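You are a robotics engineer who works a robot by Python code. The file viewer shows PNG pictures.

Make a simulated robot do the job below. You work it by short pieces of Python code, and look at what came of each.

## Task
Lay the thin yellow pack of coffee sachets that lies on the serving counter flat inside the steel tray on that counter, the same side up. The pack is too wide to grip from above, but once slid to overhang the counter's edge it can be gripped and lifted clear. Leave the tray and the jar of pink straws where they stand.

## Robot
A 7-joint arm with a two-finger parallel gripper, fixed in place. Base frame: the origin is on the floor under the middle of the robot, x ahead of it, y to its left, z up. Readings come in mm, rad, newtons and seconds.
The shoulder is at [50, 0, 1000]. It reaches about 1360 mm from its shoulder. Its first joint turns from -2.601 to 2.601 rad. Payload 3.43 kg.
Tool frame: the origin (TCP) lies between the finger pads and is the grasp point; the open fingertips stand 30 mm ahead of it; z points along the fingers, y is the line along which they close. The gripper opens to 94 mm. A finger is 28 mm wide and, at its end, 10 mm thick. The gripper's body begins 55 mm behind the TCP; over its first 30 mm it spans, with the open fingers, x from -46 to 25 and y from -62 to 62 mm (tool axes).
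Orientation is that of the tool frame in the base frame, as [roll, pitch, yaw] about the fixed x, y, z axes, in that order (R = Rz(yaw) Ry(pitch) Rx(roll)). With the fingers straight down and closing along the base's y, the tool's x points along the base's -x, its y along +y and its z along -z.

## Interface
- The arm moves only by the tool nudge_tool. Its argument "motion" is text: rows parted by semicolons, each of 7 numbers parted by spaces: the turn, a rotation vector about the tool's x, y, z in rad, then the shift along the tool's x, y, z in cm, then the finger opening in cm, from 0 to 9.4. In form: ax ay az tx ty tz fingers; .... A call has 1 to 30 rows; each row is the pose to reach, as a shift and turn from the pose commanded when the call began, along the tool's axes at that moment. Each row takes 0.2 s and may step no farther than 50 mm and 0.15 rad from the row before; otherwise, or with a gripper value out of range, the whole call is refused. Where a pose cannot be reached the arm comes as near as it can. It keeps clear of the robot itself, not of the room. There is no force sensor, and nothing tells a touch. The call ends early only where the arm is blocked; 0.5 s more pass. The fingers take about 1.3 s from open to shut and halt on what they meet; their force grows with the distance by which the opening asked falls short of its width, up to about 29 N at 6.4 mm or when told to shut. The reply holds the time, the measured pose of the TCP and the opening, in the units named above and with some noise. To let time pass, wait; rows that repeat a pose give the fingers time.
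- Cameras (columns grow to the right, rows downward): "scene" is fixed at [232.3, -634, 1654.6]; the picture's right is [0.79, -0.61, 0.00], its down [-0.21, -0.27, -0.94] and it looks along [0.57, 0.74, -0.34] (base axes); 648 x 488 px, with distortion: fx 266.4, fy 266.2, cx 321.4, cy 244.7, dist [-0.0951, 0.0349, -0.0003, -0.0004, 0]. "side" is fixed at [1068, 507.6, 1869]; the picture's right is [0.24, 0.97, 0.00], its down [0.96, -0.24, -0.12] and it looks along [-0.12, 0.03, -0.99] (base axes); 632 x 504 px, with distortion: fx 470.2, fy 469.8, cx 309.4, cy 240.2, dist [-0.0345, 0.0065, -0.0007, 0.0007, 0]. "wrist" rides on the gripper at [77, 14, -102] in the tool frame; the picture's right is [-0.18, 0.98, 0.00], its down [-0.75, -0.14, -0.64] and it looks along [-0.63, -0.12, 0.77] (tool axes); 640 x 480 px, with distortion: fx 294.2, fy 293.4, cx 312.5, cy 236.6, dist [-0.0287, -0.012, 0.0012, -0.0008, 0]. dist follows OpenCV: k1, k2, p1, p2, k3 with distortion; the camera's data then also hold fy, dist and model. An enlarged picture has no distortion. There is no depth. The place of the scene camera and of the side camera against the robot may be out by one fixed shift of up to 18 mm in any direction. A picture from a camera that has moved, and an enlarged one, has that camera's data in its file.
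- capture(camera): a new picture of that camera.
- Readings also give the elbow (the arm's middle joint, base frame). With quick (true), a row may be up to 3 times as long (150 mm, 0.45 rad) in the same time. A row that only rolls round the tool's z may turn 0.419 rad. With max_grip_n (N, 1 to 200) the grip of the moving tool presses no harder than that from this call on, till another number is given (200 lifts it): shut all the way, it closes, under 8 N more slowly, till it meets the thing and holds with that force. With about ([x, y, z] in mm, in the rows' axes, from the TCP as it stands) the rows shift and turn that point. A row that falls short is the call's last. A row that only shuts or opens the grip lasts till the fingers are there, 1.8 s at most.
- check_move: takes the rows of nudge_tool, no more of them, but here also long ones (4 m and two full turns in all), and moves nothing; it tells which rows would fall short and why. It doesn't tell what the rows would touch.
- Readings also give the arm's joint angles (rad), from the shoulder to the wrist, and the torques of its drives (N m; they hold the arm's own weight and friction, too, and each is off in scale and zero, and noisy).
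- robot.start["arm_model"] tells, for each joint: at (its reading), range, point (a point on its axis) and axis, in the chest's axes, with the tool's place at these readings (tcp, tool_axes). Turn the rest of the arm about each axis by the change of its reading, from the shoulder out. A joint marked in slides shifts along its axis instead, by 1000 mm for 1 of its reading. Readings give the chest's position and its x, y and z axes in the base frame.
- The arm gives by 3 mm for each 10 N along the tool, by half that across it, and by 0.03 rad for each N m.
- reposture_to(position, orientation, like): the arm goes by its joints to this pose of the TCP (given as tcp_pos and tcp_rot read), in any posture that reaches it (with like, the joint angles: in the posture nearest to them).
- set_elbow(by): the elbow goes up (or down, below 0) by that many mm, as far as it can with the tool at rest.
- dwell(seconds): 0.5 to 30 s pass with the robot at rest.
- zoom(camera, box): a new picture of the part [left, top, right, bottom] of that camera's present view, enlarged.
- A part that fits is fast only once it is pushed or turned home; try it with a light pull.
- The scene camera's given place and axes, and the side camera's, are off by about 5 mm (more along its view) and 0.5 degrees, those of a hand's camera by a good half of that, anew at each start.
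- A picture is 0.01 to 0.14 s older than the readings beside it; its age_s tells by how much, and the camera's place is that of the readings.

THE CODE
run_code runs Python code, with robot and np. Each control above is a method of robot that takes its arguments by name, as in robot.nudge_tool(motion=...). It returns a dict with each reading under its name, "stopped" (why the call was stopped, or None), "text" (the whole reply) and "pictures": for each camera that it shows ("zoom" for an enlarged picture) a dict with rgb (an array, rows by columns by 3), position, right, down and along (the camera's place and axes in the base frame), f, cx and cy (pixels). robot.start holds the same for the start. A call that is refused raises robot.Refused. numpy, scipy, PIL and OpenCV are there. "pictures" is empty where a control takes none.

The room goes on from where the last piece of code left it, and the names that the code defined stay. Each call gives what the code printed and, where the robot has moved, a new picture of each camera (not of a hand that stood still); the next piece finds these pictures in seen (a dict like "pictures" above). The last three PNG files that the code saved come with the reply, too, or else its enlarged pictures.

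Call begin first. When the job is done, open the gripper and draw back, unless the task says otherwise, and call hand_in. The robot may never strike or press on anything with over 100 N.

Request:
begin()

```text
The code runs in /workdir/runs/start0.
t: 0.0
tcp_pos: [786.9, 599.2, 1211.1]
tcp_rot: [-3.141, 0.002, -3.141]
opening: 93.9
joint angles: [-0.681, 1.981, 0.253, 0.281, 0.0, -1.981, 0.681]
joint torques: [1.06, 30.57, 13.11, 11.1, -0.4, 0.16, -0.31]
elbow: [714.6, 541.1, 1371.1]
chest position: [-1.3, 0.5, 1000.3]
chest axes: [[1.0, 0.0004, 0.0], [-0.0004, 1.0, 0.0], [0.0, 0.0, 1.0]]
at 0 s; pictures: scene, wrist, side
```

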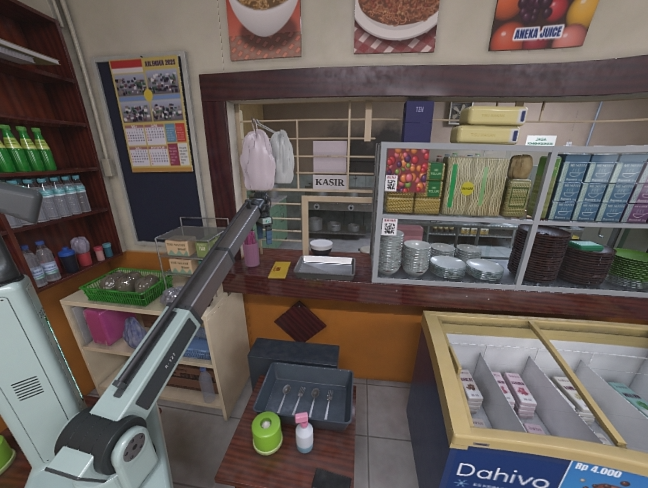

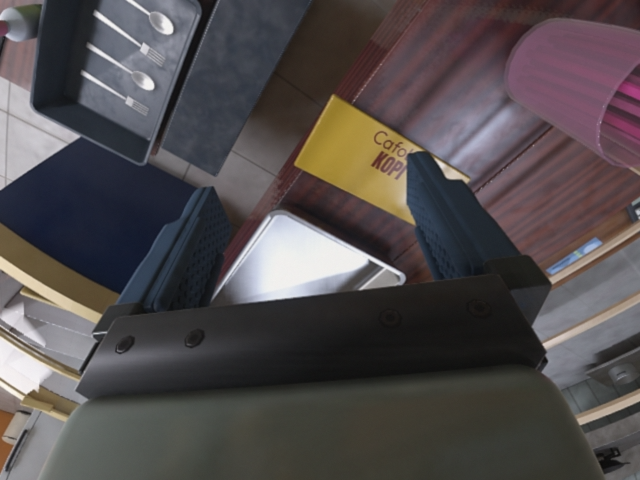

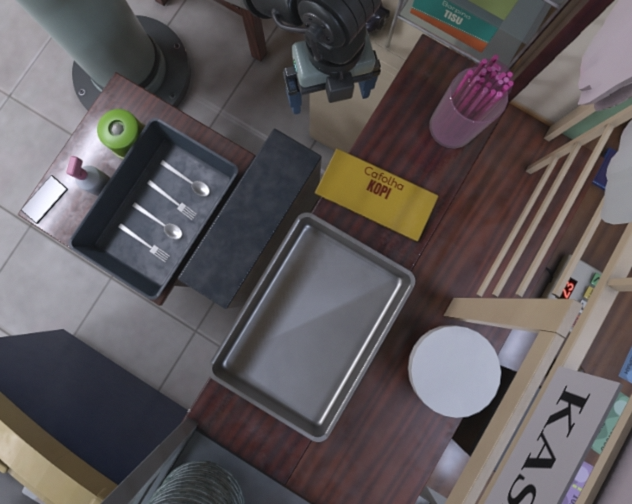

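```python
s=robot.start
for k,v in s.items():
    if k not in('pictures',): print(k, v)
for c,p in s['pictures'].items():
    print(c,{k:v for k,v in p.items() if k!='rgb'})
z=robot.zoom(camera='side',box=[290,110,470,260])
print(z.keys())
print({k:v for k,v in z['pictures']['zoom'].items() if k!='rgb'})
z2=robot.zoom(camera='scene',box=[220,210,380,330])
```

```text
stopped None
text t: 0.0
tcp_pos: [786.9, 599.2, 1211.1]
tcp_rot: [-3.141, 0.002, -3.141]
opening: 93.9
joint angles: [-0.681, 1.981, 0.253, 0.281, 0.0, -1.981, 0.681]
joint torques: [1.06, 30.57, 13.11, 11.1, -0.4, 0.16, -0.31]
elbow: [714.6, 541.1, 1371.1]
chest position: [-1.3, 0.5, 1000.3]
chest axes: [[1.0, 0.0004, 0.0], [-0.0004, 1.0, 0.0], [0.0, 0.0, 1.0]]
t 0.0
tcp_pos [786.9, 599.2, 1211.1]
tcp_rot [-3.141, 0.002, -3.141]
opening 93.9
joint angles [-0.681, 1.981, 0.253, 0.281, 0.0, -1.981, 0.681]
joint torques [1.06, 30.57, 13.11, 11.1, -0.4, 0.16, -0.31]
elbow [714.6, 541.1, 1371.1]
chest position [-1.3, 0.5, 1000.3]
chest axes [[1.0, 0.0004, 0.0], [-0.0004, 1.0, 0.0], [0.0, 0.0, 1.0]]
arm_model {'at': [-0.6812, 1.98025, 0.2536, 0.2803, 0.0, -1.98025, 0.6812], 'range': [[-2.56563, 2.56563], [0.66323, 2.40855], [0.0, 0.33161], [0.0, 0.33161], [-2.86234, 2.86234], [-2.00713, 2.00713], [-3.00197, 3.00197]], 'point': [[50.0, 0.0, -130.0], [50.0, 0.0, 0.0], [501.5, 366.0, 252.2], [715.5, 539.6, 371.8], [715.5, 539.6, 371.8], [786.8, 597.3, 411.6], [786.8, 597.3, 346.6]], 'axis': [[0.0, 0.0, -1.0], [0.6298, -0.7768, 0.0], [0.7126, 0.5777, 0.3981], [0.7126, 0.5777, 0.3981], [0.7126, 0.5777, 0.3981], [0.6298, -0.7768, 0.0], [0.0, 0.0, -1.0]], 'slides': [False, False, True, True, False, False, False], 'tcp': [786.8, 597.3, 211.6], 'tool_axes': [[-1.0, 0.0, 0.0], [0.0, 1.0, 0.0], [0.0, 0.0, -1.0]]}
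scene {'position': array([ 232.3, -634. , 1654.6]), 'right': array([ 0.793 , -0.6092,  0.    ]), 'down': array([-0.2088, -0.2718, -0.9394]), 'along': array([ 0.5723,  0.745 , -0.3427]), 'f': 266.4, 'cx': 321.4, 'cy': 244.7, 'fy': 266.2, 'dist': array([-0.0951,  0.0349, -0.0003, -0.0004,  0.    ]), 'model': 'radial', 'age_s': 0.066}
wrist {'position': array([ 709.6,  611.6, 1314.7]), 'right': array([1.847e-01, 9.828e-01, 4.000e-04]), 'down': array([ 0.7535, -0.1418,  0.6419]), 'along': array([ 0.631 , -0.1184, -0.7668]), 'f': 294.2, 'cx': 312.5, 'cy': 236.6, 'fy': 293.4, 'dist': array([-0.0287, -0.012 ,  0.0012, -0.0008,  0.    ]), 'model': 'radial', 'age_s': 0.099}
side {'position': array([1068. ,  507.6, 1869. ]), 'right': array([0.2396, 0.9709, 0.    ]), 'down': array([ 0.964 , -0.2379, -0.1187]), 'along': array([-0.1153,  0.0284, -0.9929]), 'f': 470.2, 'cx': 309.4, 'cy': 240.2, 'fy': 469.8, 'dist': array([-0.0345,  0.0065, -0.0007,  0.0007,  0.    ]), 'model': 'radial', 'age_s': 0.067}
dict_keys(['stopped', 'text', '3.34 times; it has an f, cx and cy of its own', 'pictures'])
{'position': array([1068. ,  507.6, 1869. ]), 'right': array([0.2396, 0.9709, 0.    ]), 'down': array([ 0.964 , -0.2379, -0.1187]), 'along': array([-0.1153,  0.0284, -0.9929]), 'f': 1571.9, 'cx': 78.7, 'cy': 437.7, 'age_s': 0.067}
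at 0 s; pictures: 002_zoom.png, 003_zoom.png
```

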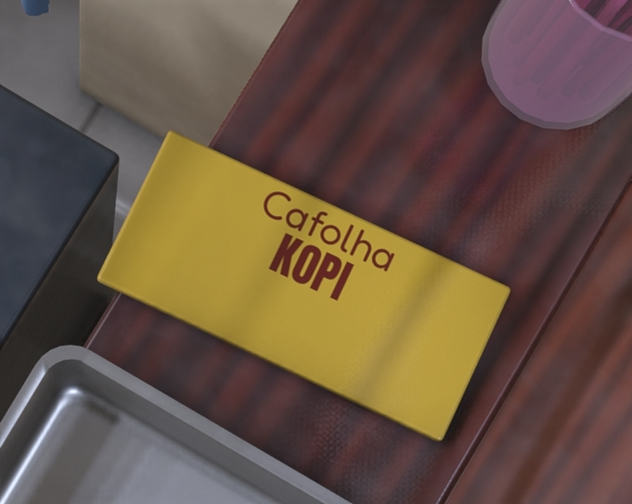

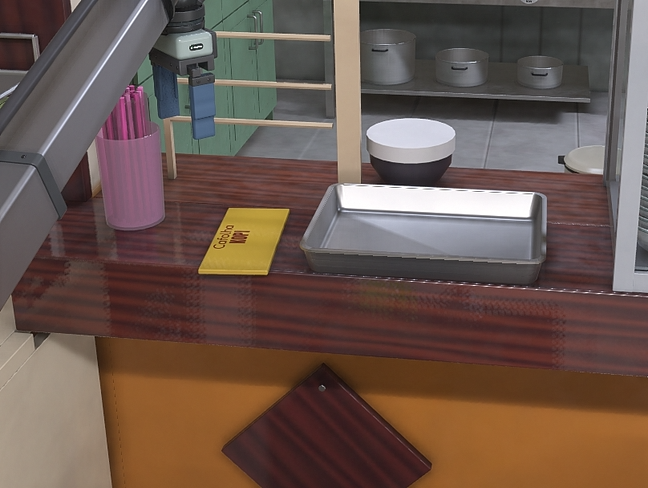

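```python
import cv2
from scipy.spatial.transform import Rotation as Rot
from PIL import Image
np.set_printoptions(precision=2,suppress=True)
def ray(p,uv):
    K=np.array([[p['f'],0,p['cx']],[0,p.get('fy',p['f']),p['cy']],[0,0,1.]])
    d=np.array(p.get('dist',np.zeros(5)),float)
    xy=cv2.undistortPointsIter(np.array([[uv]],float),K,d,None,None,(3,100,1e-9))[0,0]
    v=xy[0]*np.array(p['right'])+xy[1]*np.array(p['down'])+np.array(p['along'])
    return np.array(p['position'],float),v/np.linalg.norm(v)
def proj(p,X):
    X=np.atleast_2d(X).astype(float)-p['position']
    R=np.array([p['right'],p['down'],p['along']])
    K=np.array([[p['f'],0,p['cx']],[0,p.get('fy',p['f']),p['cy']],[0,0,1.]])
    d=np.array(p.get('dist',np.zeros(5)),float)
    return cv2.projectPoints(X@R.T,np.zeros(3),np.zeros(3),K,d)[0][:,0]
def onz(p,uv,z):
    o,v=ray(p,uv); return o+v*(z-o[2])/v[2]
def tri(*obs):
    A=np.zeros((3,3));b=np.zeros(3);rs=[]
    for p,uv in obs:
        o,v=ray(p,uv);M=np.eye(3)-np.outer(v,v);A+=M;b+=M@o;rs.append((o,M))
    X=np.linalg.solve(A,b)
    return X,[round(float(np.linalg.norm(M@(X-o))),1) for o,M in rs]
S0=z['pictures']['zoom'];C0=z2['pictures']['zoom'];W0=s['pictures']['wrist'];SD0=s['pictures']['side'];SC0=s['pictures']['scene']
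print('near-left',tri((S0,(169,131)),(C0,(198,269))), tri((S0,(169,131)),(W0,(333,95))), tri((S0,(169,131)),(C0,(198,269)),(W0,(333,95))))
print('near-right',tri((S0,(98,280)),(C0,(268,270))),tri((S0,(98,280)),(W0,(294,165))),tri((S0,(98,280)),(C0,(268,270)),(W0,(294,165))))
print('far-left',tri((S0,(510,288)),(C0,(229,208))),tri((S0,(510,288)),(W0,(470,179))))
print('far-right',tri((S0,(442,440)),(C0,(290,209))))
a=robot.zoom(camera='wrist',box=[260,60,500,240])
b=robot.zoom(camera='side',box=[190,190,450,450])
c=robot.zoom(camera='scene',box=[255,245,315,290])
```

```text
near-left (array([806.79, 623.95, 970.76]), [8.0, 8.0]) (array([798.88, 623.21, 971.22]), [5.4, 5.4]) (array([803.43, 621.08, 970.39]), [8.2, 9.4, 6.2])
near-right (array([883.61, 561.51, 969.93]), [8.5, 8.5]) (array([874.4 , 561.76, 967.97]), [5.0, 5.0]) (array([879.83, 559.25, 968.17]), [8.1, 10.6, 6.9])
far-left (array([945.92, 792.88, 969.19]), [9.0, 9.0]) (array([939.04, 793.89, 961.67]), [6.9, 6.9])
far-right (array([1022.38,  731.05,  967.73]), [9.2, 9.2])
at 0 s; pictures: 004_zoom.png, 005_zoom.png, 006_zoom.png
```

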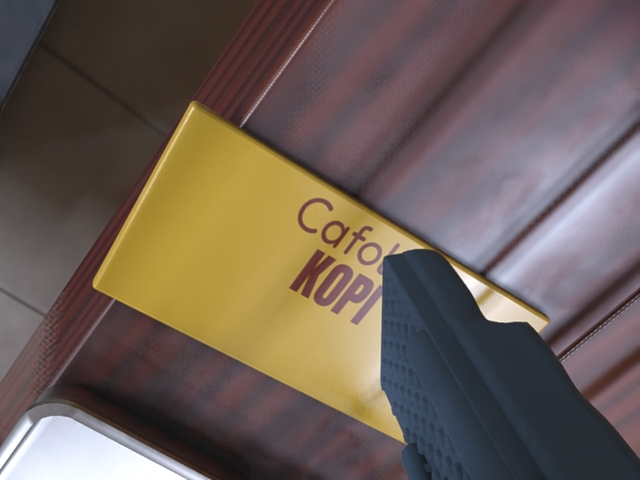

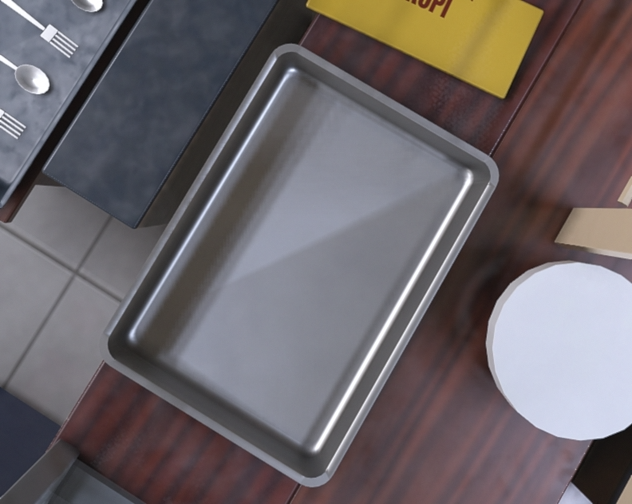

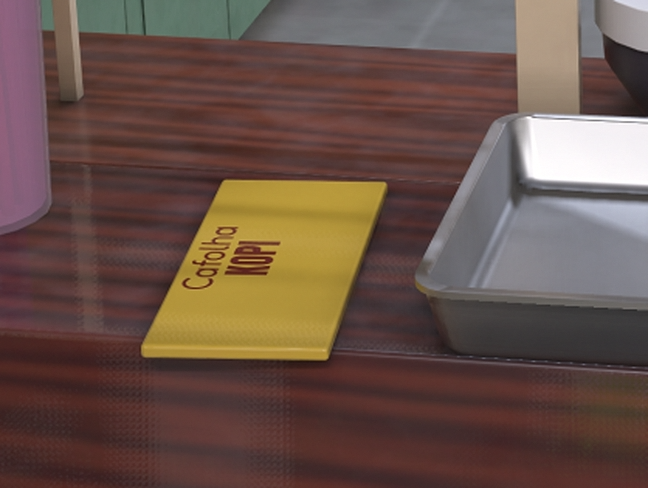

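```python
WZ=a['pictures']['zoom'];TZ=b['pictures']['zoom'];CZ=c['pictures']['zoom']
e1=onz(S0,(298,0),961);e2=onz(S0,(86,343),961);e3=onz(SD0,(190,410),961);e0=onz(SD0,(423,35),961)
print(e0,e1,e2,e3)
U=(e3-e0);U/=np.linalg.norm(U);V=np.cross([0,0,1],U);print(U,V,np.degrees(np.arctan2(V[1],V[0])))
O=np.array([*((onz(S0,(207,147),961)+onz(S0,(117,294),961))/2)[:2],0]);print(O)
def L(X): 
    X=np.array(X)-O; return np.array([X@U,X@V,X[...,2]]).T
for n,uv in dict(nl=(169,131),nr=(98,280),fl=(510,288),fr=(442,440)).items(): print(n,L(onz(S0,uv,968)))
print('tray corners')
for tz,cz in [((284,45),(301,247)),((497,165),(334,184)),((320,486),(546,194)),((102,352),(544,263))]:
    X,r=tri((TZ,tz),(C0,cz));print(L(X),r)
print('floor')
for tz in [(292,70),(471,175),(312,450),(133,340)]: print(L(onz(TZ,tz,963)))
print('jar',L(onz(SD0,(455,123),961)), L(tri((SD0,(485,80)),(C0,(125,100)))[0]))
print('bag',L(tri((SD0,(610,70)),(SC0,(258,165)))[0]))
print('post',L(onz(SD0,(449,307),961)))
print('shoulder',L([50,0,1000]),'tcp',L(s['tcp_pos']))
for i in range(4):
    r=robot.dwell(seconds=0.5);print(r['tcp_pos'],r['tcp_rot'],r['joint angles'],r['joint torques'])
d=robot.zoom(camera='scene',box=[200,100,380,280])
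```

```text
[603.69 863.94 961.  ] [736.62 725.27 961.  ] [909.32 551.12 961.  ] [1220.95  238.75  961.  ]
[ 0.7  -0.71  0.  ] [ 0.71  0.7  -0.  ] 44.63435255367457
[848.53 612.63   0.  ]
nl [-46.47 -23.85 968.  ]
nr [ 52.07 -12.83 968.  ]
fl [-69.58 194.78 968.  ]
fr [ 28.65 205.53 968.  ]
tray corners
[ 110.67   -6.12 1006.26] [6.9, 6.9]
[ 106.17  227.89 1006.02] [9.7, 9.7]
[ 445.62  237.22 1001.  ] [9.1, 9.1]
[448.66  -0.09 998.84] [7.7, 7.7]
floor
[115.19   8.46 963.  ]
[112.11 216.51 963.  ]
[420.99 218.72 963.  ]
[424.1   15.44 963.  ]
jar [-219.59  151.28  961.  ] [-194.95  143.34 1165.19]
bag [ -77.59  180.44 1546.36]
post [106.65 321.5  961.  ]
shoulder [-125.08 -998.65 1000.  ] tcp [ -33.74  -53.29 1211.1 ]
[785.6, 597.2, 1212.0] [-3.141, 0.002, -3.141] [-0.681, 1.981, 0.253, 0.281, 0.0, -1.981, 0.681] [1.27, 30.99, 13.53, 11.5, -0.45, 0.17, -0.28]
[785.6, 597.2, 1212.0] [-3.141, 0.002, -3.141] [-0.681, 1.981, 0.253, 0.281, 0.0, -1.981, 0.681] [1.07, 30.56, 14.0, 11.72, -0.41, 0.19, -0.25]
[785.6, 597.3, 1212.0] [-3.141, 0.002, -3.141] [-0.681, 1.981, 0.253, 0.281, 0.0, -1.981, 0.681] [0.79, 30.6, 13.64, 10.71, -0.41, 0.16, -0.32]
[785.6, 597.3, 1212.0] [-3.141, 0.002, -3.141] [-0.681, 1.981, 0.253, 0.281, 0.0, -1.981, 0.681] [1.1, 30.67, 13.37, 11.26, -0.46, 0.15, -0.28]
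at 2 s; pictures: scene, wrist, side, 011_zoom.png
```

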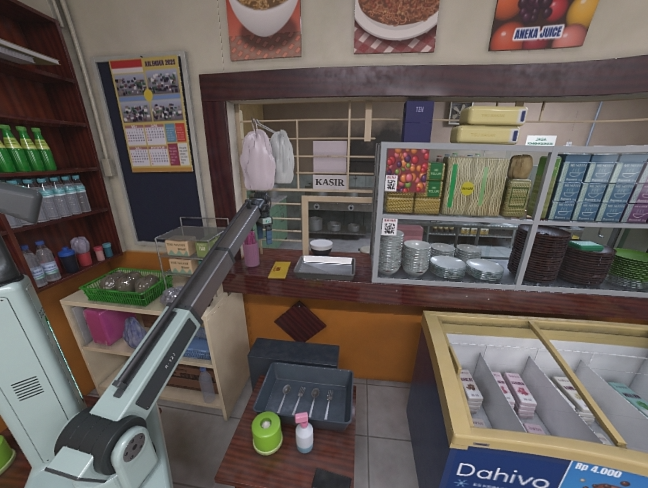

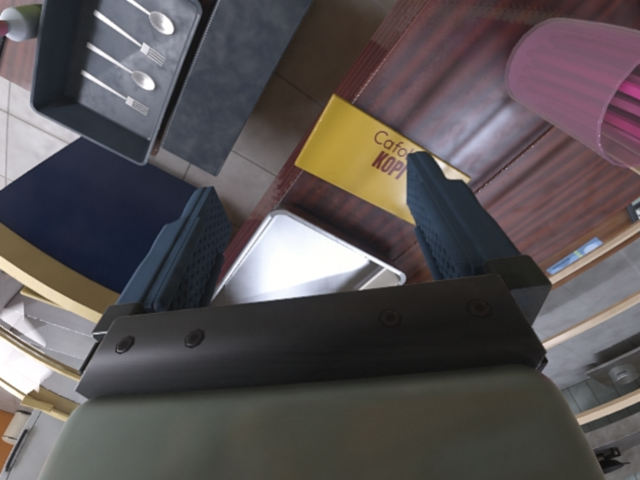

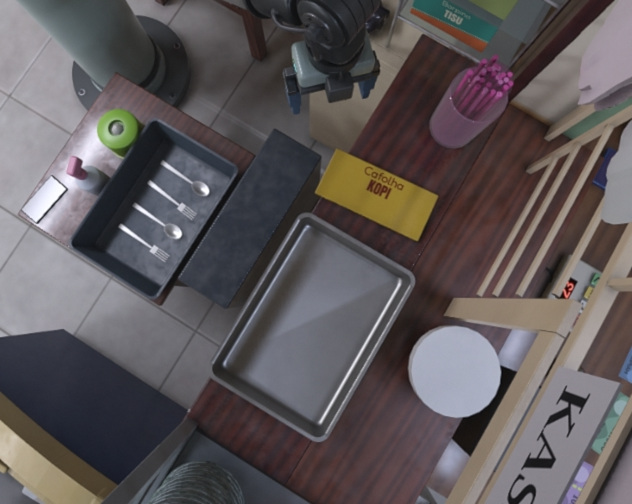

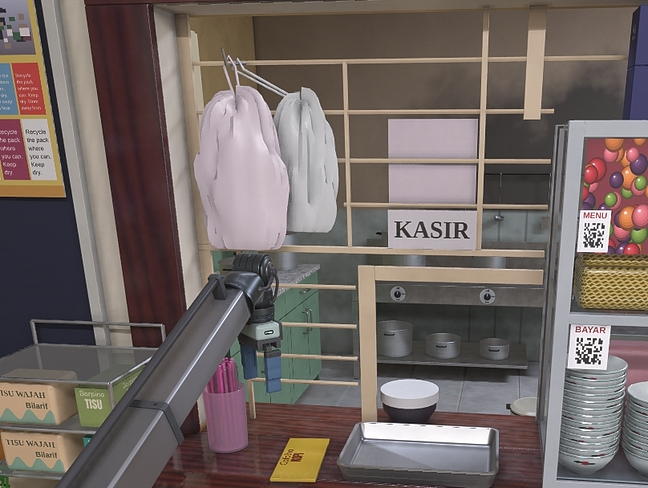

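```python
Z=np.array([0,0,1.]);U[2]=0;V[2]=0
B=np.array([U,V,Z]).T
def G(p): return O+B@np.array(p,float)
def Rm(r): return Rot.from_euler('xyz',r['tcp_rot']).as_matrix()
cmd={'p':np.array(r['tcp_pos'],float),'R':Rm(r),'g':9.4}
def rows_for(way,step=25,astep=0.08):
    # way: list of (p_base,R_base,grip_cm)
    p0,R0,g0=cmd['p'],cmd['R'],cmd['g'];out=[]
    for p,R,g in way:
        rv=Rot.from_matrix(R0.T@R).as_rotvec()
        n=max(1,int(np.ceil(max(np.linalg.norm(p-p0)/step,np.linalg.norm(rv)/astep)-1e-6)))
        for i in range(1,n+1):
            t=i/n;out.append((p0+(p-p0)*t,R0@Rot.from_rotvec(rv*t).as_matrix(),g0+(g-g0)*t))
        p0,R0,g0=p,R,g
    return out
def txt(rows):
    o=[]
    for p,R,g in rows:
        rv=Rot.from_matrix(cmd['R'].T@R).as_rotvec();t=cmd['R'].T@(p-cmd['p'])/10
        o.append(' '.join('%.5f'%x for x in [*rv,*t,min(9.4,max(0,g))]))
    return '; '.join(o)
def rep(r):
    e=Rot.from_matrix(Rm(r)@cmd['R'].T).as_rotvec()
    print('t',r['t'],'tcp',L(r['tcp_pos']),'err',B.T@(np.array(r['tcp_pos'])-cmd['p']),'aerr(deg)',np.degrees(B.T@e),'open',r['opening'],'stop',r['stopped']);print('   q',r['joint angles'],'tau',r['joint torques'])
def run(rows,quiet=False,**kw):
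    global last
    for i in range(0,len(rows),30):
        ch=rows[i:i+30]
        last=robot.nudge_tool(motion=txt(ch),**kw)
        cmd['p'],cmd['R'],cmd['g']=ch[-1]
        if last['stopped']: print(last['text']);break
    if not quiet: rep(last)
    return last
def go(pl,R=None,g=None,step=25,astep=0.08,**kw):
    return run(rows_for([(G(pl),cmd['R'] if R is None else R,cmd['g'] if g is None else g)],step,astep),**kw)
def chk(way):
    rows=rows_for(way,200,0.5);print(robot.check_move(motion=txt(rows))['text'])
def Rdown(yaw=0,tilt=0):
    # fingers down, camera toward robot; yaw deg ccw from V, tilt outward deg
    R=np.array([[0,-1,0],[-1,0,0],[0,0,-1.]]).T
    return B@Rot.from_euler('z',yaw,degrees=True).as_matrix()@Rot.from_euler('x',tilt,degrees=True).as_matrix()@R
print(Rdown(0),np.linalg.det(Rdown(0)))
chk([(G([-5,0,1100]),Rdown(6),9.4),(G([-10,100,1050]),Rdown(6),9.4),(G([-10,105,995]),Rdown(6),9.4)])
r1=go([0,-20,1120],Rdown(6))
print(r1['pictures'].keys())
P1=robot.capture(camera='wrist')['pictures']['wrist']
```

```text
[[-0.71 -0.7   0.  ]
 [-0.7   0.71  0.  ]
 [ 0.    0.   -1.  ]] 0.9999999999999998
every row is in reach
t 4.8 tcp [   0.96  -18.42 1119.9 ] err [ 0.96  1.58 -0.1 ] aerr(deg) [-0.23  0.01  0.11] open 93.9 stop None
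   q [-0.651, 1.883, 0.257, 0.283, 0.002, -1.887, -0.234] tau [1.13, 32.07, 10.42, 8.48, -0.52, 0.28, -0.24]
dict_keys([])
at 5 s; pictures: scene, wrist, side
```

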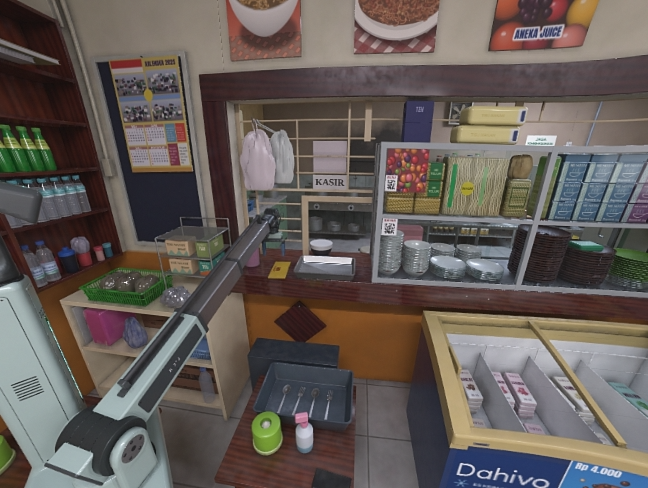

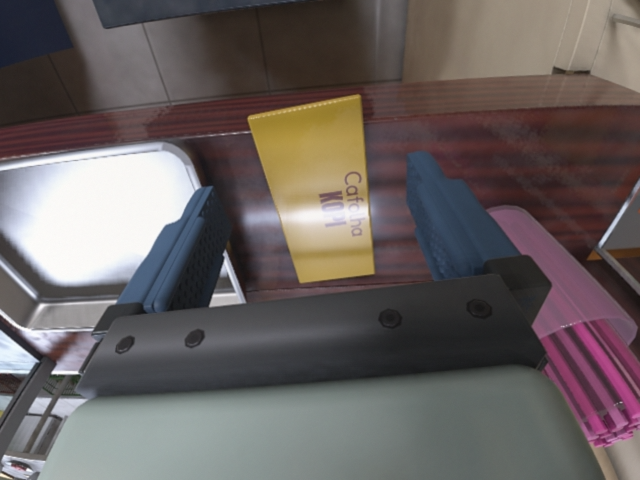

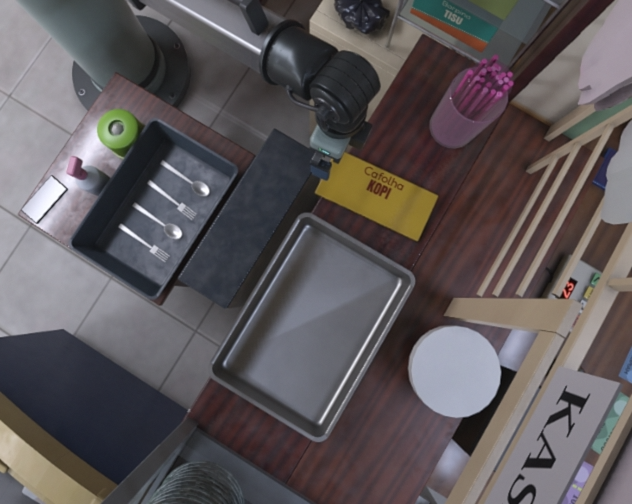

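```python
def zm(cam,box): return robot.zoom(camera=cam,box=box)['pictures']['zoom']
def boxaround(p,pts,m=15):
    uv=proj(p,np.array([G(x) for x in pts]));lo=uv.min(0)-m;hi=uv.max(0)+m
    H,W=p['rgb'].shape[:2]
    return [int(max(0,lo[0])),int(max(0,lo[1])),int(min(W,hi[0])),int(min(H,hi[1]))]
def wz(pts,m=15,cam='wrist'):
    p=robot.capture(camera=cam)['pictures'][cam];return zm(cam,boxaround(p,pts,m))
PK=[[-46,-24,968],[52,-13,968],[-70,195,968],[29,205,968]]
A1=wz(PK)
go([0,-40,1050]);robot.dwell(seconds=0.5);A2=wz(PK)
go([-10,95,1060]);robot.dwell(seconds=0.5);A3=wz(PK)
```

```text
t 5.9 tcp [   1.24  -39.49 1049.1 ] err [ 1.24  0.51 -0.9 ] aerr(deg) [-0.19  0.13 -0.12] open 93.9 stop None
   q [-0.649, 1.824, 0.237, 0.262, 0.002, -1.827, -0.232] tau [1.39, 30.78, 8.23, 7.22, -0.43, 0.2, -0.32]
t 8.0 tcp [  -9.17   95.86 1059.1 ] err [ 0.83  0.86 -0.9 ] aerr(deg) [-0.3   0.12 -0.12] open 93.9 stop None
   q [-0.674, 1.801, 0.304, 0.328, 0.002, -1.806, -0.208] tau [1.07, 35.39, 7.33, 6.01, -0.46, 0.26, -0.32]
at 8 s; pictures: scene, wrist, side, 018_zoom.png, 022_zoom.png, 026_zoom.png
```

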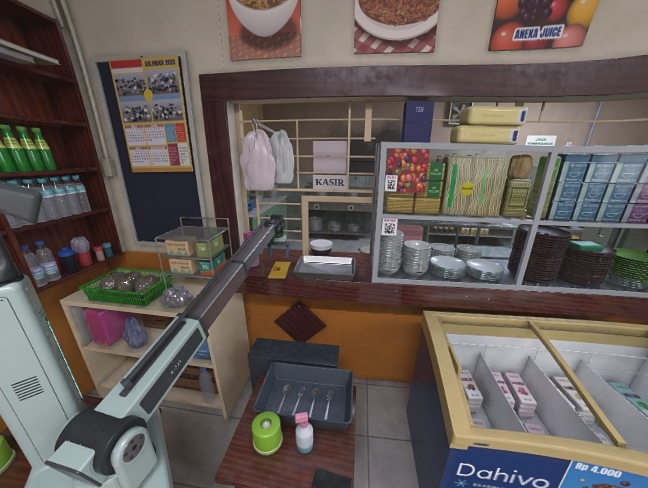

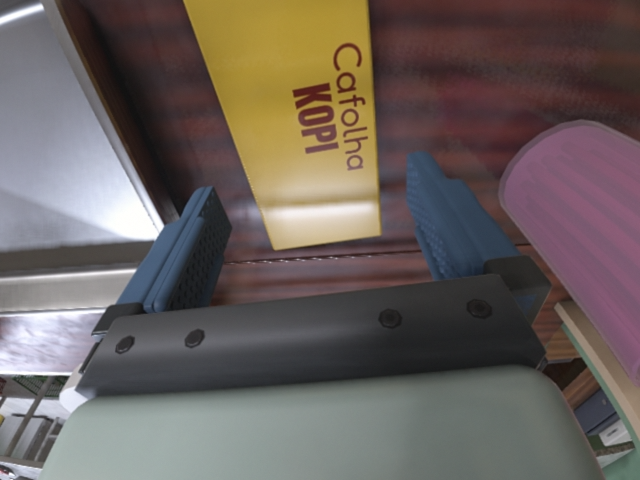

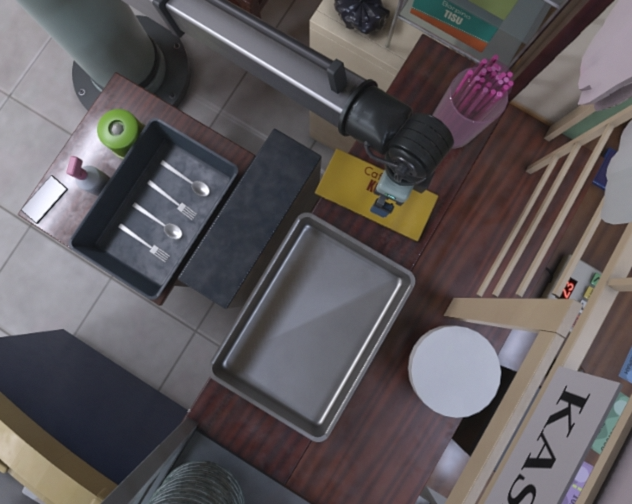

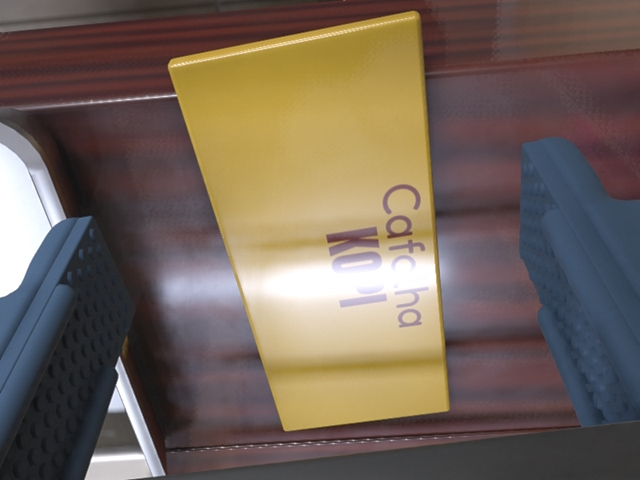

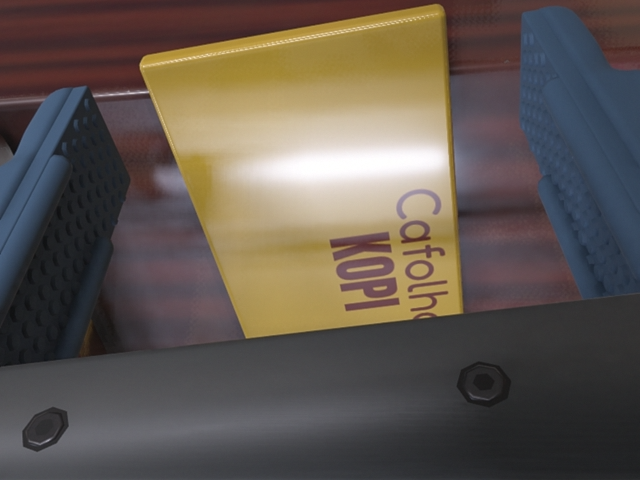

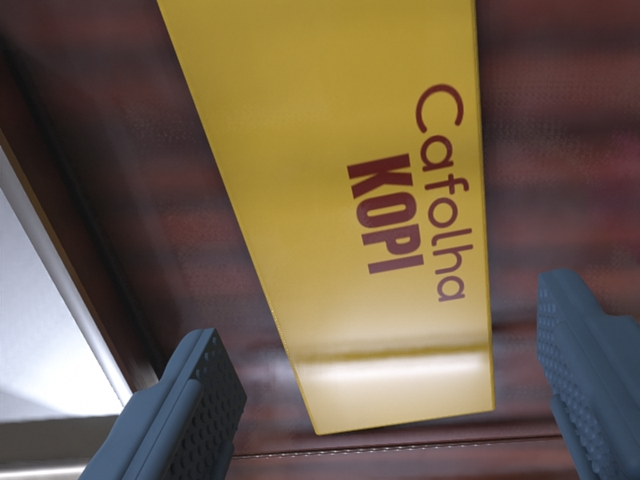

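```python
def T(*o):
    X,r=tri(*o);return L(X),r
print('K bl',T((A1,(327,235)),(A2,(330,240)),(A3,(347,166))))
print('K tl',T((A1,(376,226)),(A2,(388,231)),(A3,(408,153))))
print('I br',T((A1,(340,308)),(A2,(346,311)),(A3,(370,274))))
print('I tr',T((A1,(386,302)),(A2,(399,304)),(A3,(424,264))))
print('far right',T((A1,(284,431)),(A3,(316,435))))
print('far left',T((A1,(449,411)),(A3,(495,410))))
print('near right',T((A1,(168,68)),(A2,(139,69))))
print('near left',T((A1,(419,17)),(A2,(443,12))))
for zz in (960,965,970):
    print(zz,[L(onz(A1,uv,zz)) for uv in [(168,68),(419,17),(284,431),(449,411)]])
    print('  edge',[L(onz(A1,uv,zz-7)) for uv in [(60,105),(170,96),(440,74)]],[L(onz(A2,uv,zz-7)) for uv in [(20,99),(140,91),(500,64)]])
```

```text
K bl (array([  0.18,  61.65, 963.1 ]), [0.8, 1.0, 0.3])
K tl (array([-22.63,  59.28, 962.38]), [0.9, 0.9, 0.3])
I br (array([ -4.03, 104.14, 963.75]), [0.4, 0.9, 0.5])
I tr (array([-27.05, 101.75, 963.81]), [0.4, 0.9, 0.5])
far right (array([ 33.68, 193.96, 963.58]), [0.1, 0.1])
far left (array([-63.22, 185.57, 962.29]), [0.4, 0.4])
near right (array([ 55.76, -20.39, 967.27]), [0.5, 0.5])
near left (array([-39.88, -29.18, 961.61]), [0.8, 0.8])
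960 [array([ 56.99, -17.99, 960.  ]), array([-40.87, -28.92, 960.  ]), array([ 34.16, 197.93, 960.  ]), array([-64.12, 188.21, 960.  ])]
  edge [array([107.01,  -4.57, 953.  ]), array([ 60.32,  -4.65, 953.  ]), array([-50.88,  -4.8 , 953.  ])] [array([105.38,  -5.09, 953.  ]), array([ 62.77,  -4.75, 953.  ]), array([-60.7 ,  -4.91, 953.  ])]
965 [array([ 55.79, -19.51, 965.  ]), array([-40.2 , -30.23, 965.  ]), array([ 33.4 , 192.29, 965.  ]), array([-63.  , 182.75, 965.  ])]
  edge [array([104.91,  -6.3 , 958.  ]), array([ 59.1 ,  -6.37, 958.  ]), array([-50.04,  -6.52, 958.  ])] [array([102.61,  -7.89, 958.  ]), array([ 61.07,  -7.56, 958.  ]), array([-59.3 ,  -7.72, 958.  ])]
970 [array([ 54.59, -21.02, 970.  ]), array([-39.52, -31.54, 970.  ]), array([ 32.64, 186.64, 970.  ]), array([-61.88, 177.29, 970.  ])]
  edge [array([102.81,  -8.02, 963.  ]), array([ 57.87,  -8.1 , 963.  ]), array([-49.2 ,  -8.25, 963.  ])] [array([ 99.83, -10.69, 963.  ]), array([ 59.37, -10.37, 963.  ]), array([-57.9 , -10.52, 963.  ])]
at 8 s; pictures: none, as the robot has not moved
```

```python
go([-6,95,1015],g=4.5);robot.dwell(seconds=1)
def taus(n=3):
    rs=[robot.dwell(seconds=0.5) for i in range(n)]
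    return np.mean([x['joint torques'] for x in rs],0),L(rs[-1]['tcp_pos']),rs[-1]
go([-6,95,1004],step=6)
for zz in (1002,1000,998):
    go([-6,95,zz],quiet=True);t,p,_=taus();print(zz,p,t)
A4=wz([[-60,30,963],[60,30,963],[-60,130,963],[60,130,963]])
C4=wz([[-70,-20,950],[70,200,1020],[70,-20,950],[-70,200,1020]],5,'scene')
```

```text
t 9.3 tcp [  -5.49   95.74 1016.1 ] err [0.51 0.74 1.1 ] aerr(deg) [-0.19  0.13 -0.12] open 47.4 stop None
   q [-0.67, 1.763, 0.298, 0.323, 0.002, -1.768, -0.211] tau [0.99, 35.84, 6.22, 5.62, -0.43, 0.2, -0.28]
t 11.0 tcp [  -4.71   95.39 1003.2 ] err [ 1.29  0.39 -0.8 ] aerr(deg) [-0.19  0.13 -0.12] open 44.7 stop None
   q [-0.67, 1.754, 0.298, 0.323, 0.002, -1.758, -0.211] tau [1.2, 35.79, 5.32, 5.29, -0.46, 0.14, -0.31]
1002 [  -6.2    96.02 1002.8 ] [ 1.15 35.6   5.37  4.93 -0.45  0.15 -0.3 ]
1000 [ -5.98  95.1  999.2 ] [ 1.17 35.57  5.5   5.05 -0.48  0.15 -0.24]
998 [ -6.48  95.45 997.3 ] [ 0.88 35.41  5.28  4.86 -0.45  0.17 -0.28]
at 17 s; pictures: scene, wrist, side, 044_zoom.png, 046_zoom.png
```

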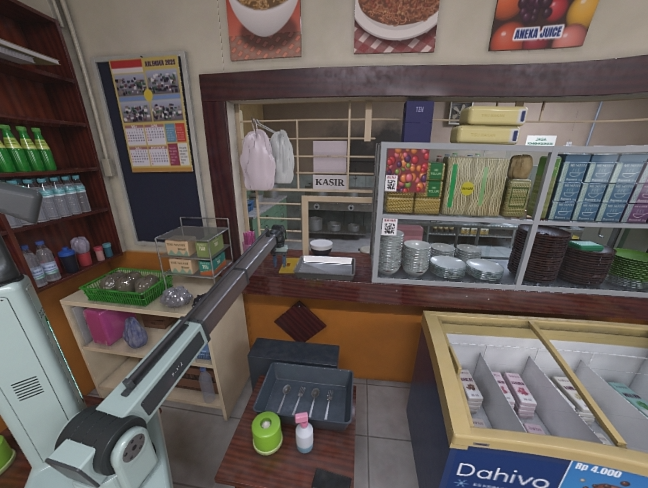

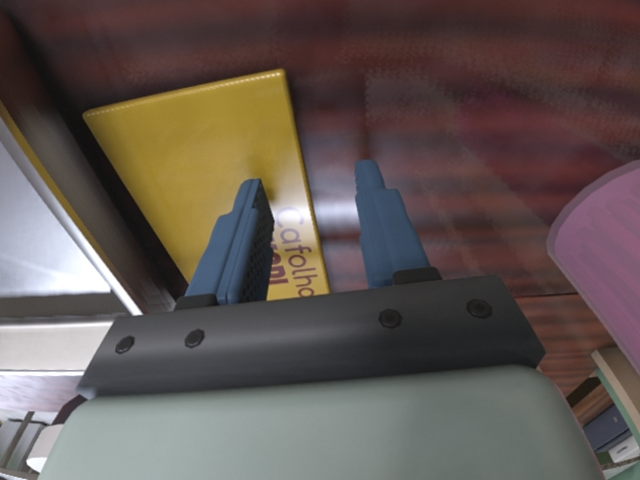

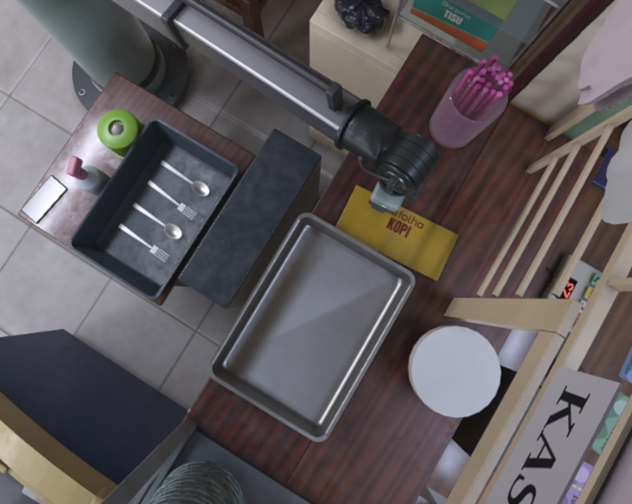

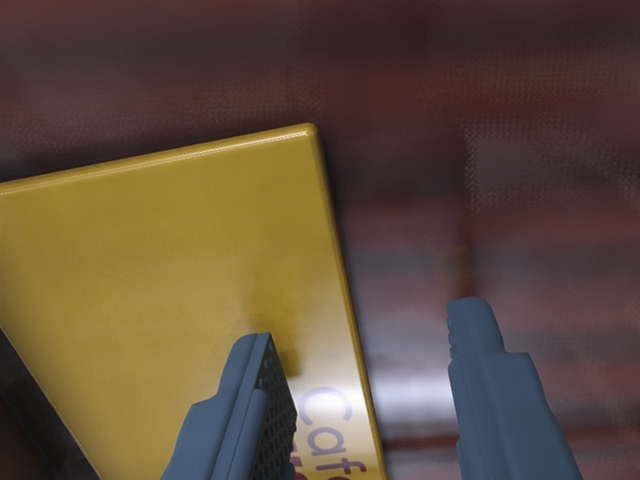

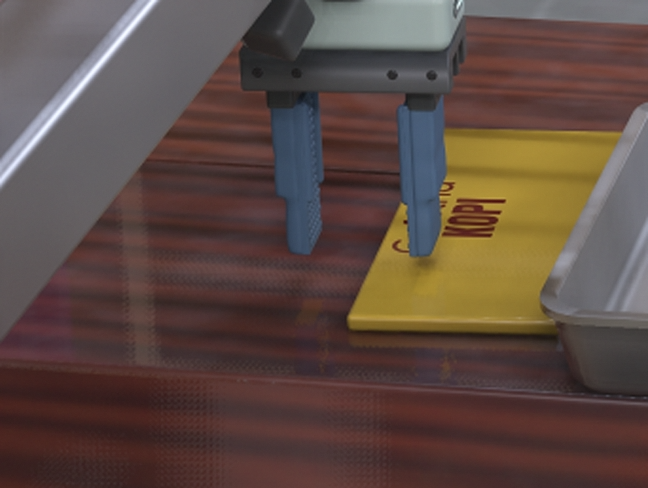

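```python
go([-6,95,1040],step=12);go([30,40,1110],g=9.4);robot.dwell(seconds=2)
A5=wz([[-20,0,963],[110,0,963],[-30,260,963],[110,260,963]])
go([-20,-60,1130]);robot.dwell(seconds=1)
S5=zm('side',[290,150,470,300])
C5=zm('scene',[255,240,320,290])
```

```text
t 18.2 tcp [  -5.35   95.18 1038.8 ] err [ 0.65  0.18 -1.2 ] aerr(deg) [-0.19  0.13 -0.12] open 44.7 stop None
   q [-0.67, 1.785, 0.302, 0.325, 0.002, -1.789, -0.211] tau [1.11, 35.07, 6.8, 6.08, -0.44, 0.13, -0.34]
t 19.5 tcp [  30.99   41.32 1110.5 ] err [0.99 1.32 0.5 ] aerr(deg) [-0.07  0.14 -0.12] open 94.0 stop None
   q [-0.63, 1.857, 0.286, 0.309, 0.002, -1.861, -0.251] tau [1.25, 33.46, 9.13, 8.31, -0.5, 0.12, -0.32]
t 22.8 tcp [ -19.2   -60.76 1130.2 ] err [ 0.8  -0.76  0.2 ] aerr(deg) [ 0.05  0.04 -0.12] open 94.0 stop None
   q [-0.667, 1.906, 0.239, 0.262, 0.0, -1.908, -0.215] tau [1.67, 29.93, 11.51, 9.68, -0.39, 0.09, -0.29]
at 24 s; pictures: scene, wrist, side, 052_zoom.png, 055_zoom.png, 056_zoom.png
```

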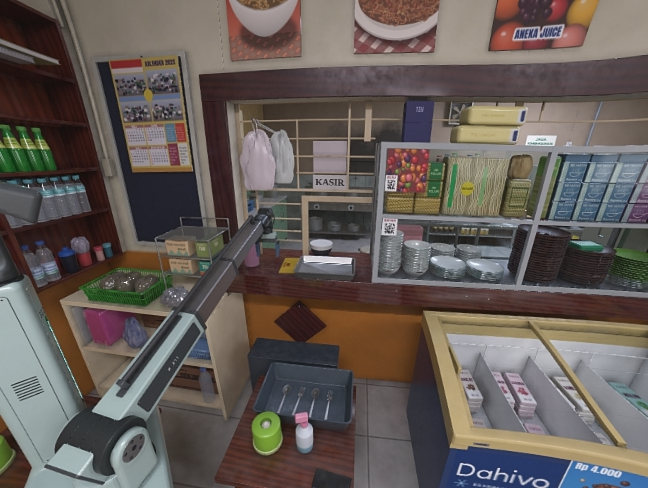

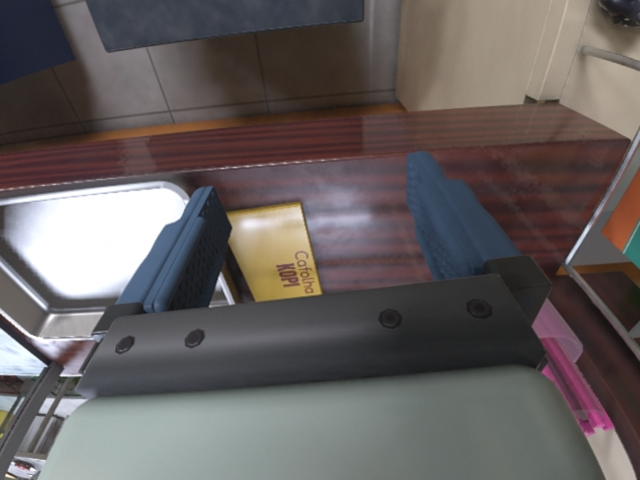

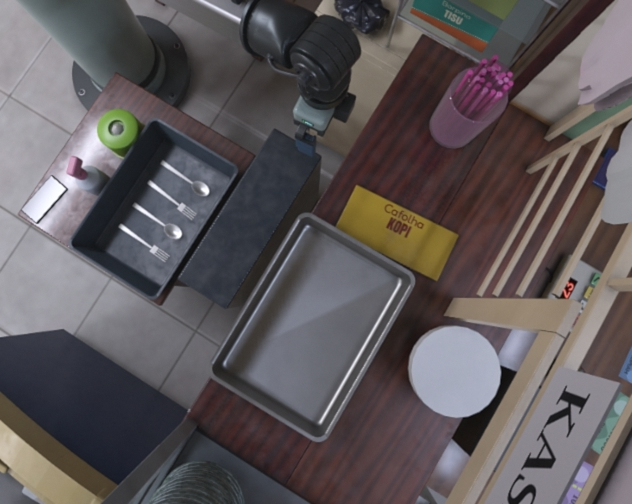

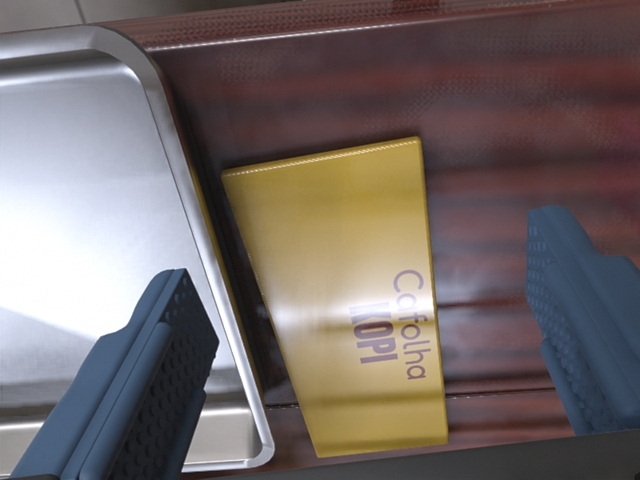

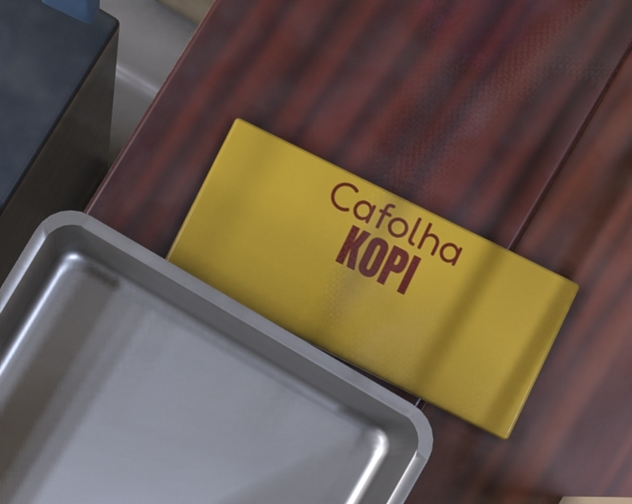

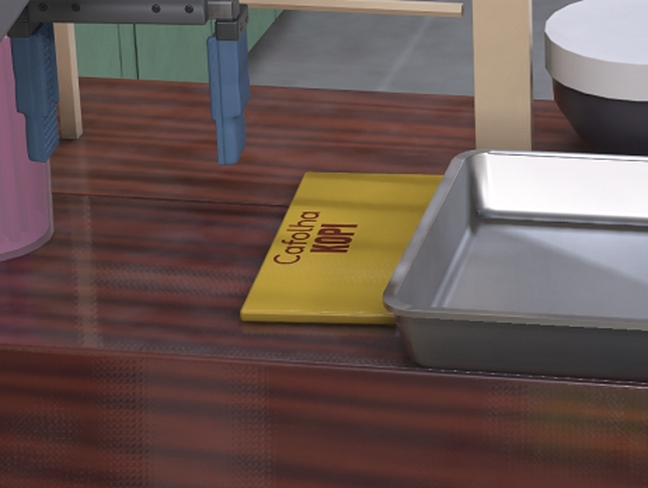

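```python
cs=np.array([L(onz(A5,uv,963)) for uv in [(222,176),(421,141),(447,444),(317,458)]]);print(cs,cs.mean(0))
d=(cs[2]+cs[3]-cs[0]-cs[1]);print('yaw',np.degrees(np.arctan2(-d[0],d[1])))
print('side',[L(onz(S5,uv,968)) for uv in [(238,118),(579,286),(507,439)]])
print('rim outer',[L(onz(A5,uv,998)) for uv in [(162,85),(220,280),(273,440),(40,28)]])
print('rim outer side',[L(onz(S5,uv,1003)) for uv in [(90,215),(415,405)]])
print('edge',[L(onz(A5,uv,956)) for uv in [(160,48),(390,25)]])
for v in (110,120,130,140):
    print(v,end=' ');chk([(G([45,v,1040]),Rdown(5),4.5),(G([45,v,990]),Rdown(5),4.5)])
```

```text
[[ 99.57  50.75 963.  ]
 [  2.84  42.31 963.  ]
 [-14.54 258.52 963.  ]
 [ 82.42 266.11 963.  ]] [ 42.57 154.42 963.  ]
yaw 4.5746782154781105
side [array([ -4.6 ,  48.47, 968.  ]), array([-22.39, 267.21, 968.  ]), array([ 75.95, 275.36, 968.  ])]
rim outer [array([102.97,   2.84, 998.  ]), array([102.9 ,  87.95, 998.  ]), array([ 99.44, 204.13, 998.  ]), array([139.94, -18.51, 998.  ])]
rim outer side [array([  95.15,    7.68, 1003.  ]), array([  92.13,  215.47, 1003.  ])]
edge [array([114.23,  -3.68, 956.  ]), array([ 14.88,  -3.9 , 956.  ])]
110 every row is in reach
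120 every row is in reach
130 every row is in reach
140 would fall short: row 2 (row 2: joint 3, 4 at its end (1 is at the shoulder); short by 6.0 mm and 0.0 rad; another posture of the arm reaches the last pose)
at 24 s; pictures: scene, wrist, side
```

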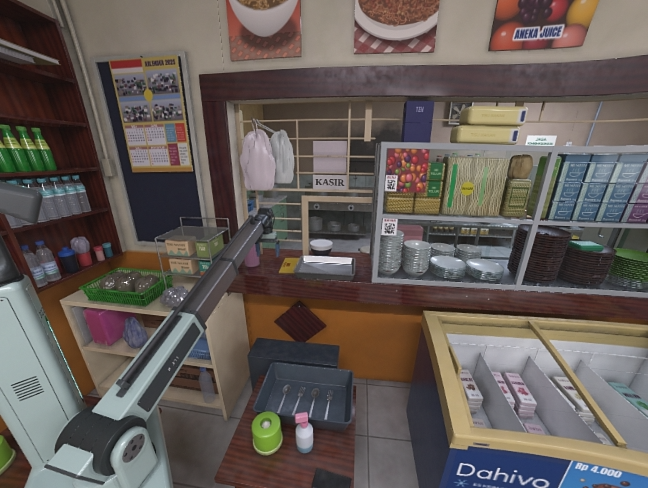

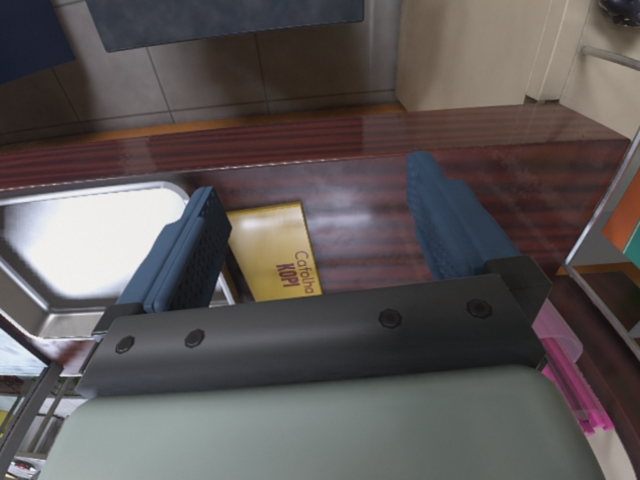

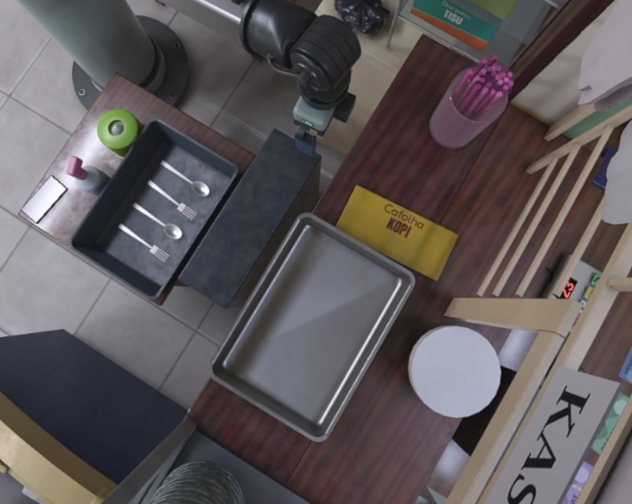

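```python
go([42,100,1060],Rdown(4.6),4.5);go([43,125,1012],step=15);robot.dwell(seconds=1)
go([43,125,1000],step=6);t0,p,_=taus();print(p,t0)
```

```text
t 25.9 tcp [  42.43   99.44 1058.6 ] err [ 0.43 -0.56 -1.4 ] aerr(deg) [-0.31  0.3   0.02] open 45.4 stop None
   q [-0.627, 1.799, 0.311, 0.332, 0.003, -1.805, -0.232] tau [0.62, 36.52, 7.27, 5.73, -0.45, 0.29, -0.31]
t 27.1 tcp [  43.18  125.12 1010.8 ] err [ 0.18  0.12 -1.2 ] aerr(deg) [-0.31  0.3   0.02] open 45.4 stop None
   q [-0.63, 1.754, 0.319, 0.339, 0.003, -1.759, -0.229] tau [0.8, 37.15, 5.0, 4.48, -0.42, 0.25, -0.31]
t 28.8 tcp [ 44.31 125.97 998.3 ] err [ 1.31  0.97 -1.7 ] aerr(deg) [-0.31  0.3   0.02] open 45.4 stop None
   q [-0.63, 1.744, 0.318, 0.337, 0.003, -1.749, -0.23] tau [1.12, 37.41, 5.14, 3.99, -0.47, 0.2, -0.25]
[ 44.53 124.63 998.7 ] [ 1.08 36.77  5.22  4.8  -0.45  0.14 -0.3 ]
at 30 s; pictures: scene, wrist, side
```

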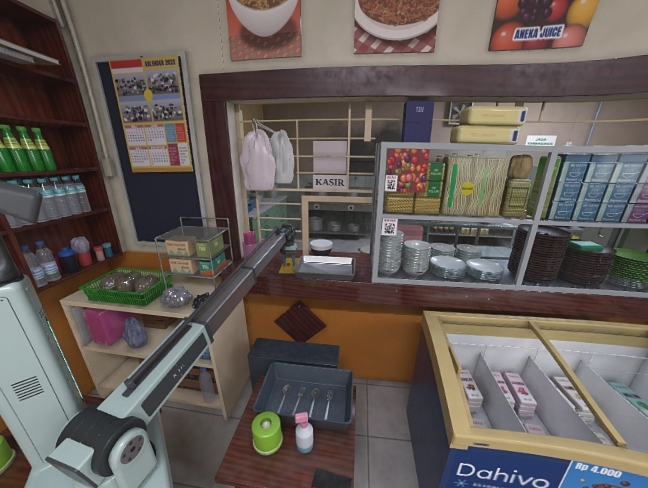

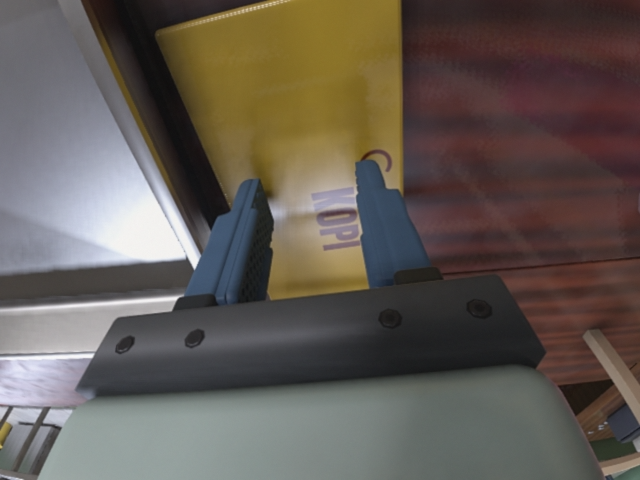

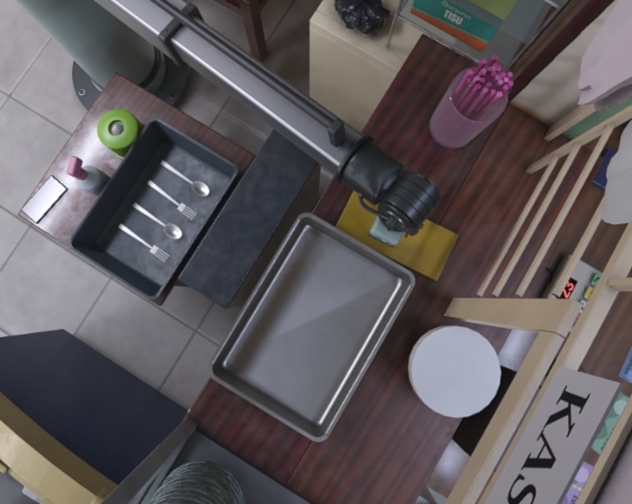

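```python
for zz in np.arange(998,986,-1.5):
    go([43,125,zz],quiet=True);t,p,rr=taus(2);F=(t0[1]-t[1])/1.135;print(zz,p,t,'F~%.1f'%F,rr['tcp_rot'])
    if F>4.5:break
zpress=zz
A6=wz([[-10,60,963],[100,60,963],[-10,180,963],[100,180,963]])
```

```text
998.0 [ 43.53 125.76 998.2 ] [ 0.64 36.77  5.21  4.38 -0.45  0.12 -0.29] F~0.0 [3.136, -0.005, -2.282]
996.5 [ 43.61 124.69 995.5 ] [ 0.96 36.61  5.13  5.13 -0.42  0.15 -0.29] F~0.1 [3.136, -0.005, -2.282]
995.0 [ 43.82 125.47 993.3 ] [ 0.91 36.52  5.07  4.45 -0.43  0.12 -0.25] F~0.2 [3.136, -0.005, -2.282]
993.5 [ 43.96 125.62 993.1 ] [ 0.89 36.44  4.75  4.2  -0.42  0.18 -0.29] F~0.3 [3.136, -0.005, -2.282]
992.0 [ 44.24 125.76 992.9 ] [ 1.16 36.39  4.95  4.45 -0.47  0.2  -0.29] F~0.3 [3.136, -0.005, -2.282]
990.5 [ 43.82 125.33 990.4 ] [ 0.97 36.54  4.9   4.78 -0.47  0.1  -0.32] F~0.2 [3.136, -0.005, -2.282]
989.0 [ 43.88 126.25 989.1 ] [ 1.18 36.56  4.94  4.73 -0.44  0.17 -0.3 ] F~0.2 [3.136, -0.005, -2.282]
987.5 [ 43.81 126.18 988.7 ] [ 0.88 33.75  4.01  3.77 -0.45  0.12 -0.28] F~2.7 [3.139, -0.001, -2.281]
at 42 s; pictures: scene, wrist, side, 096_zoom.png
```

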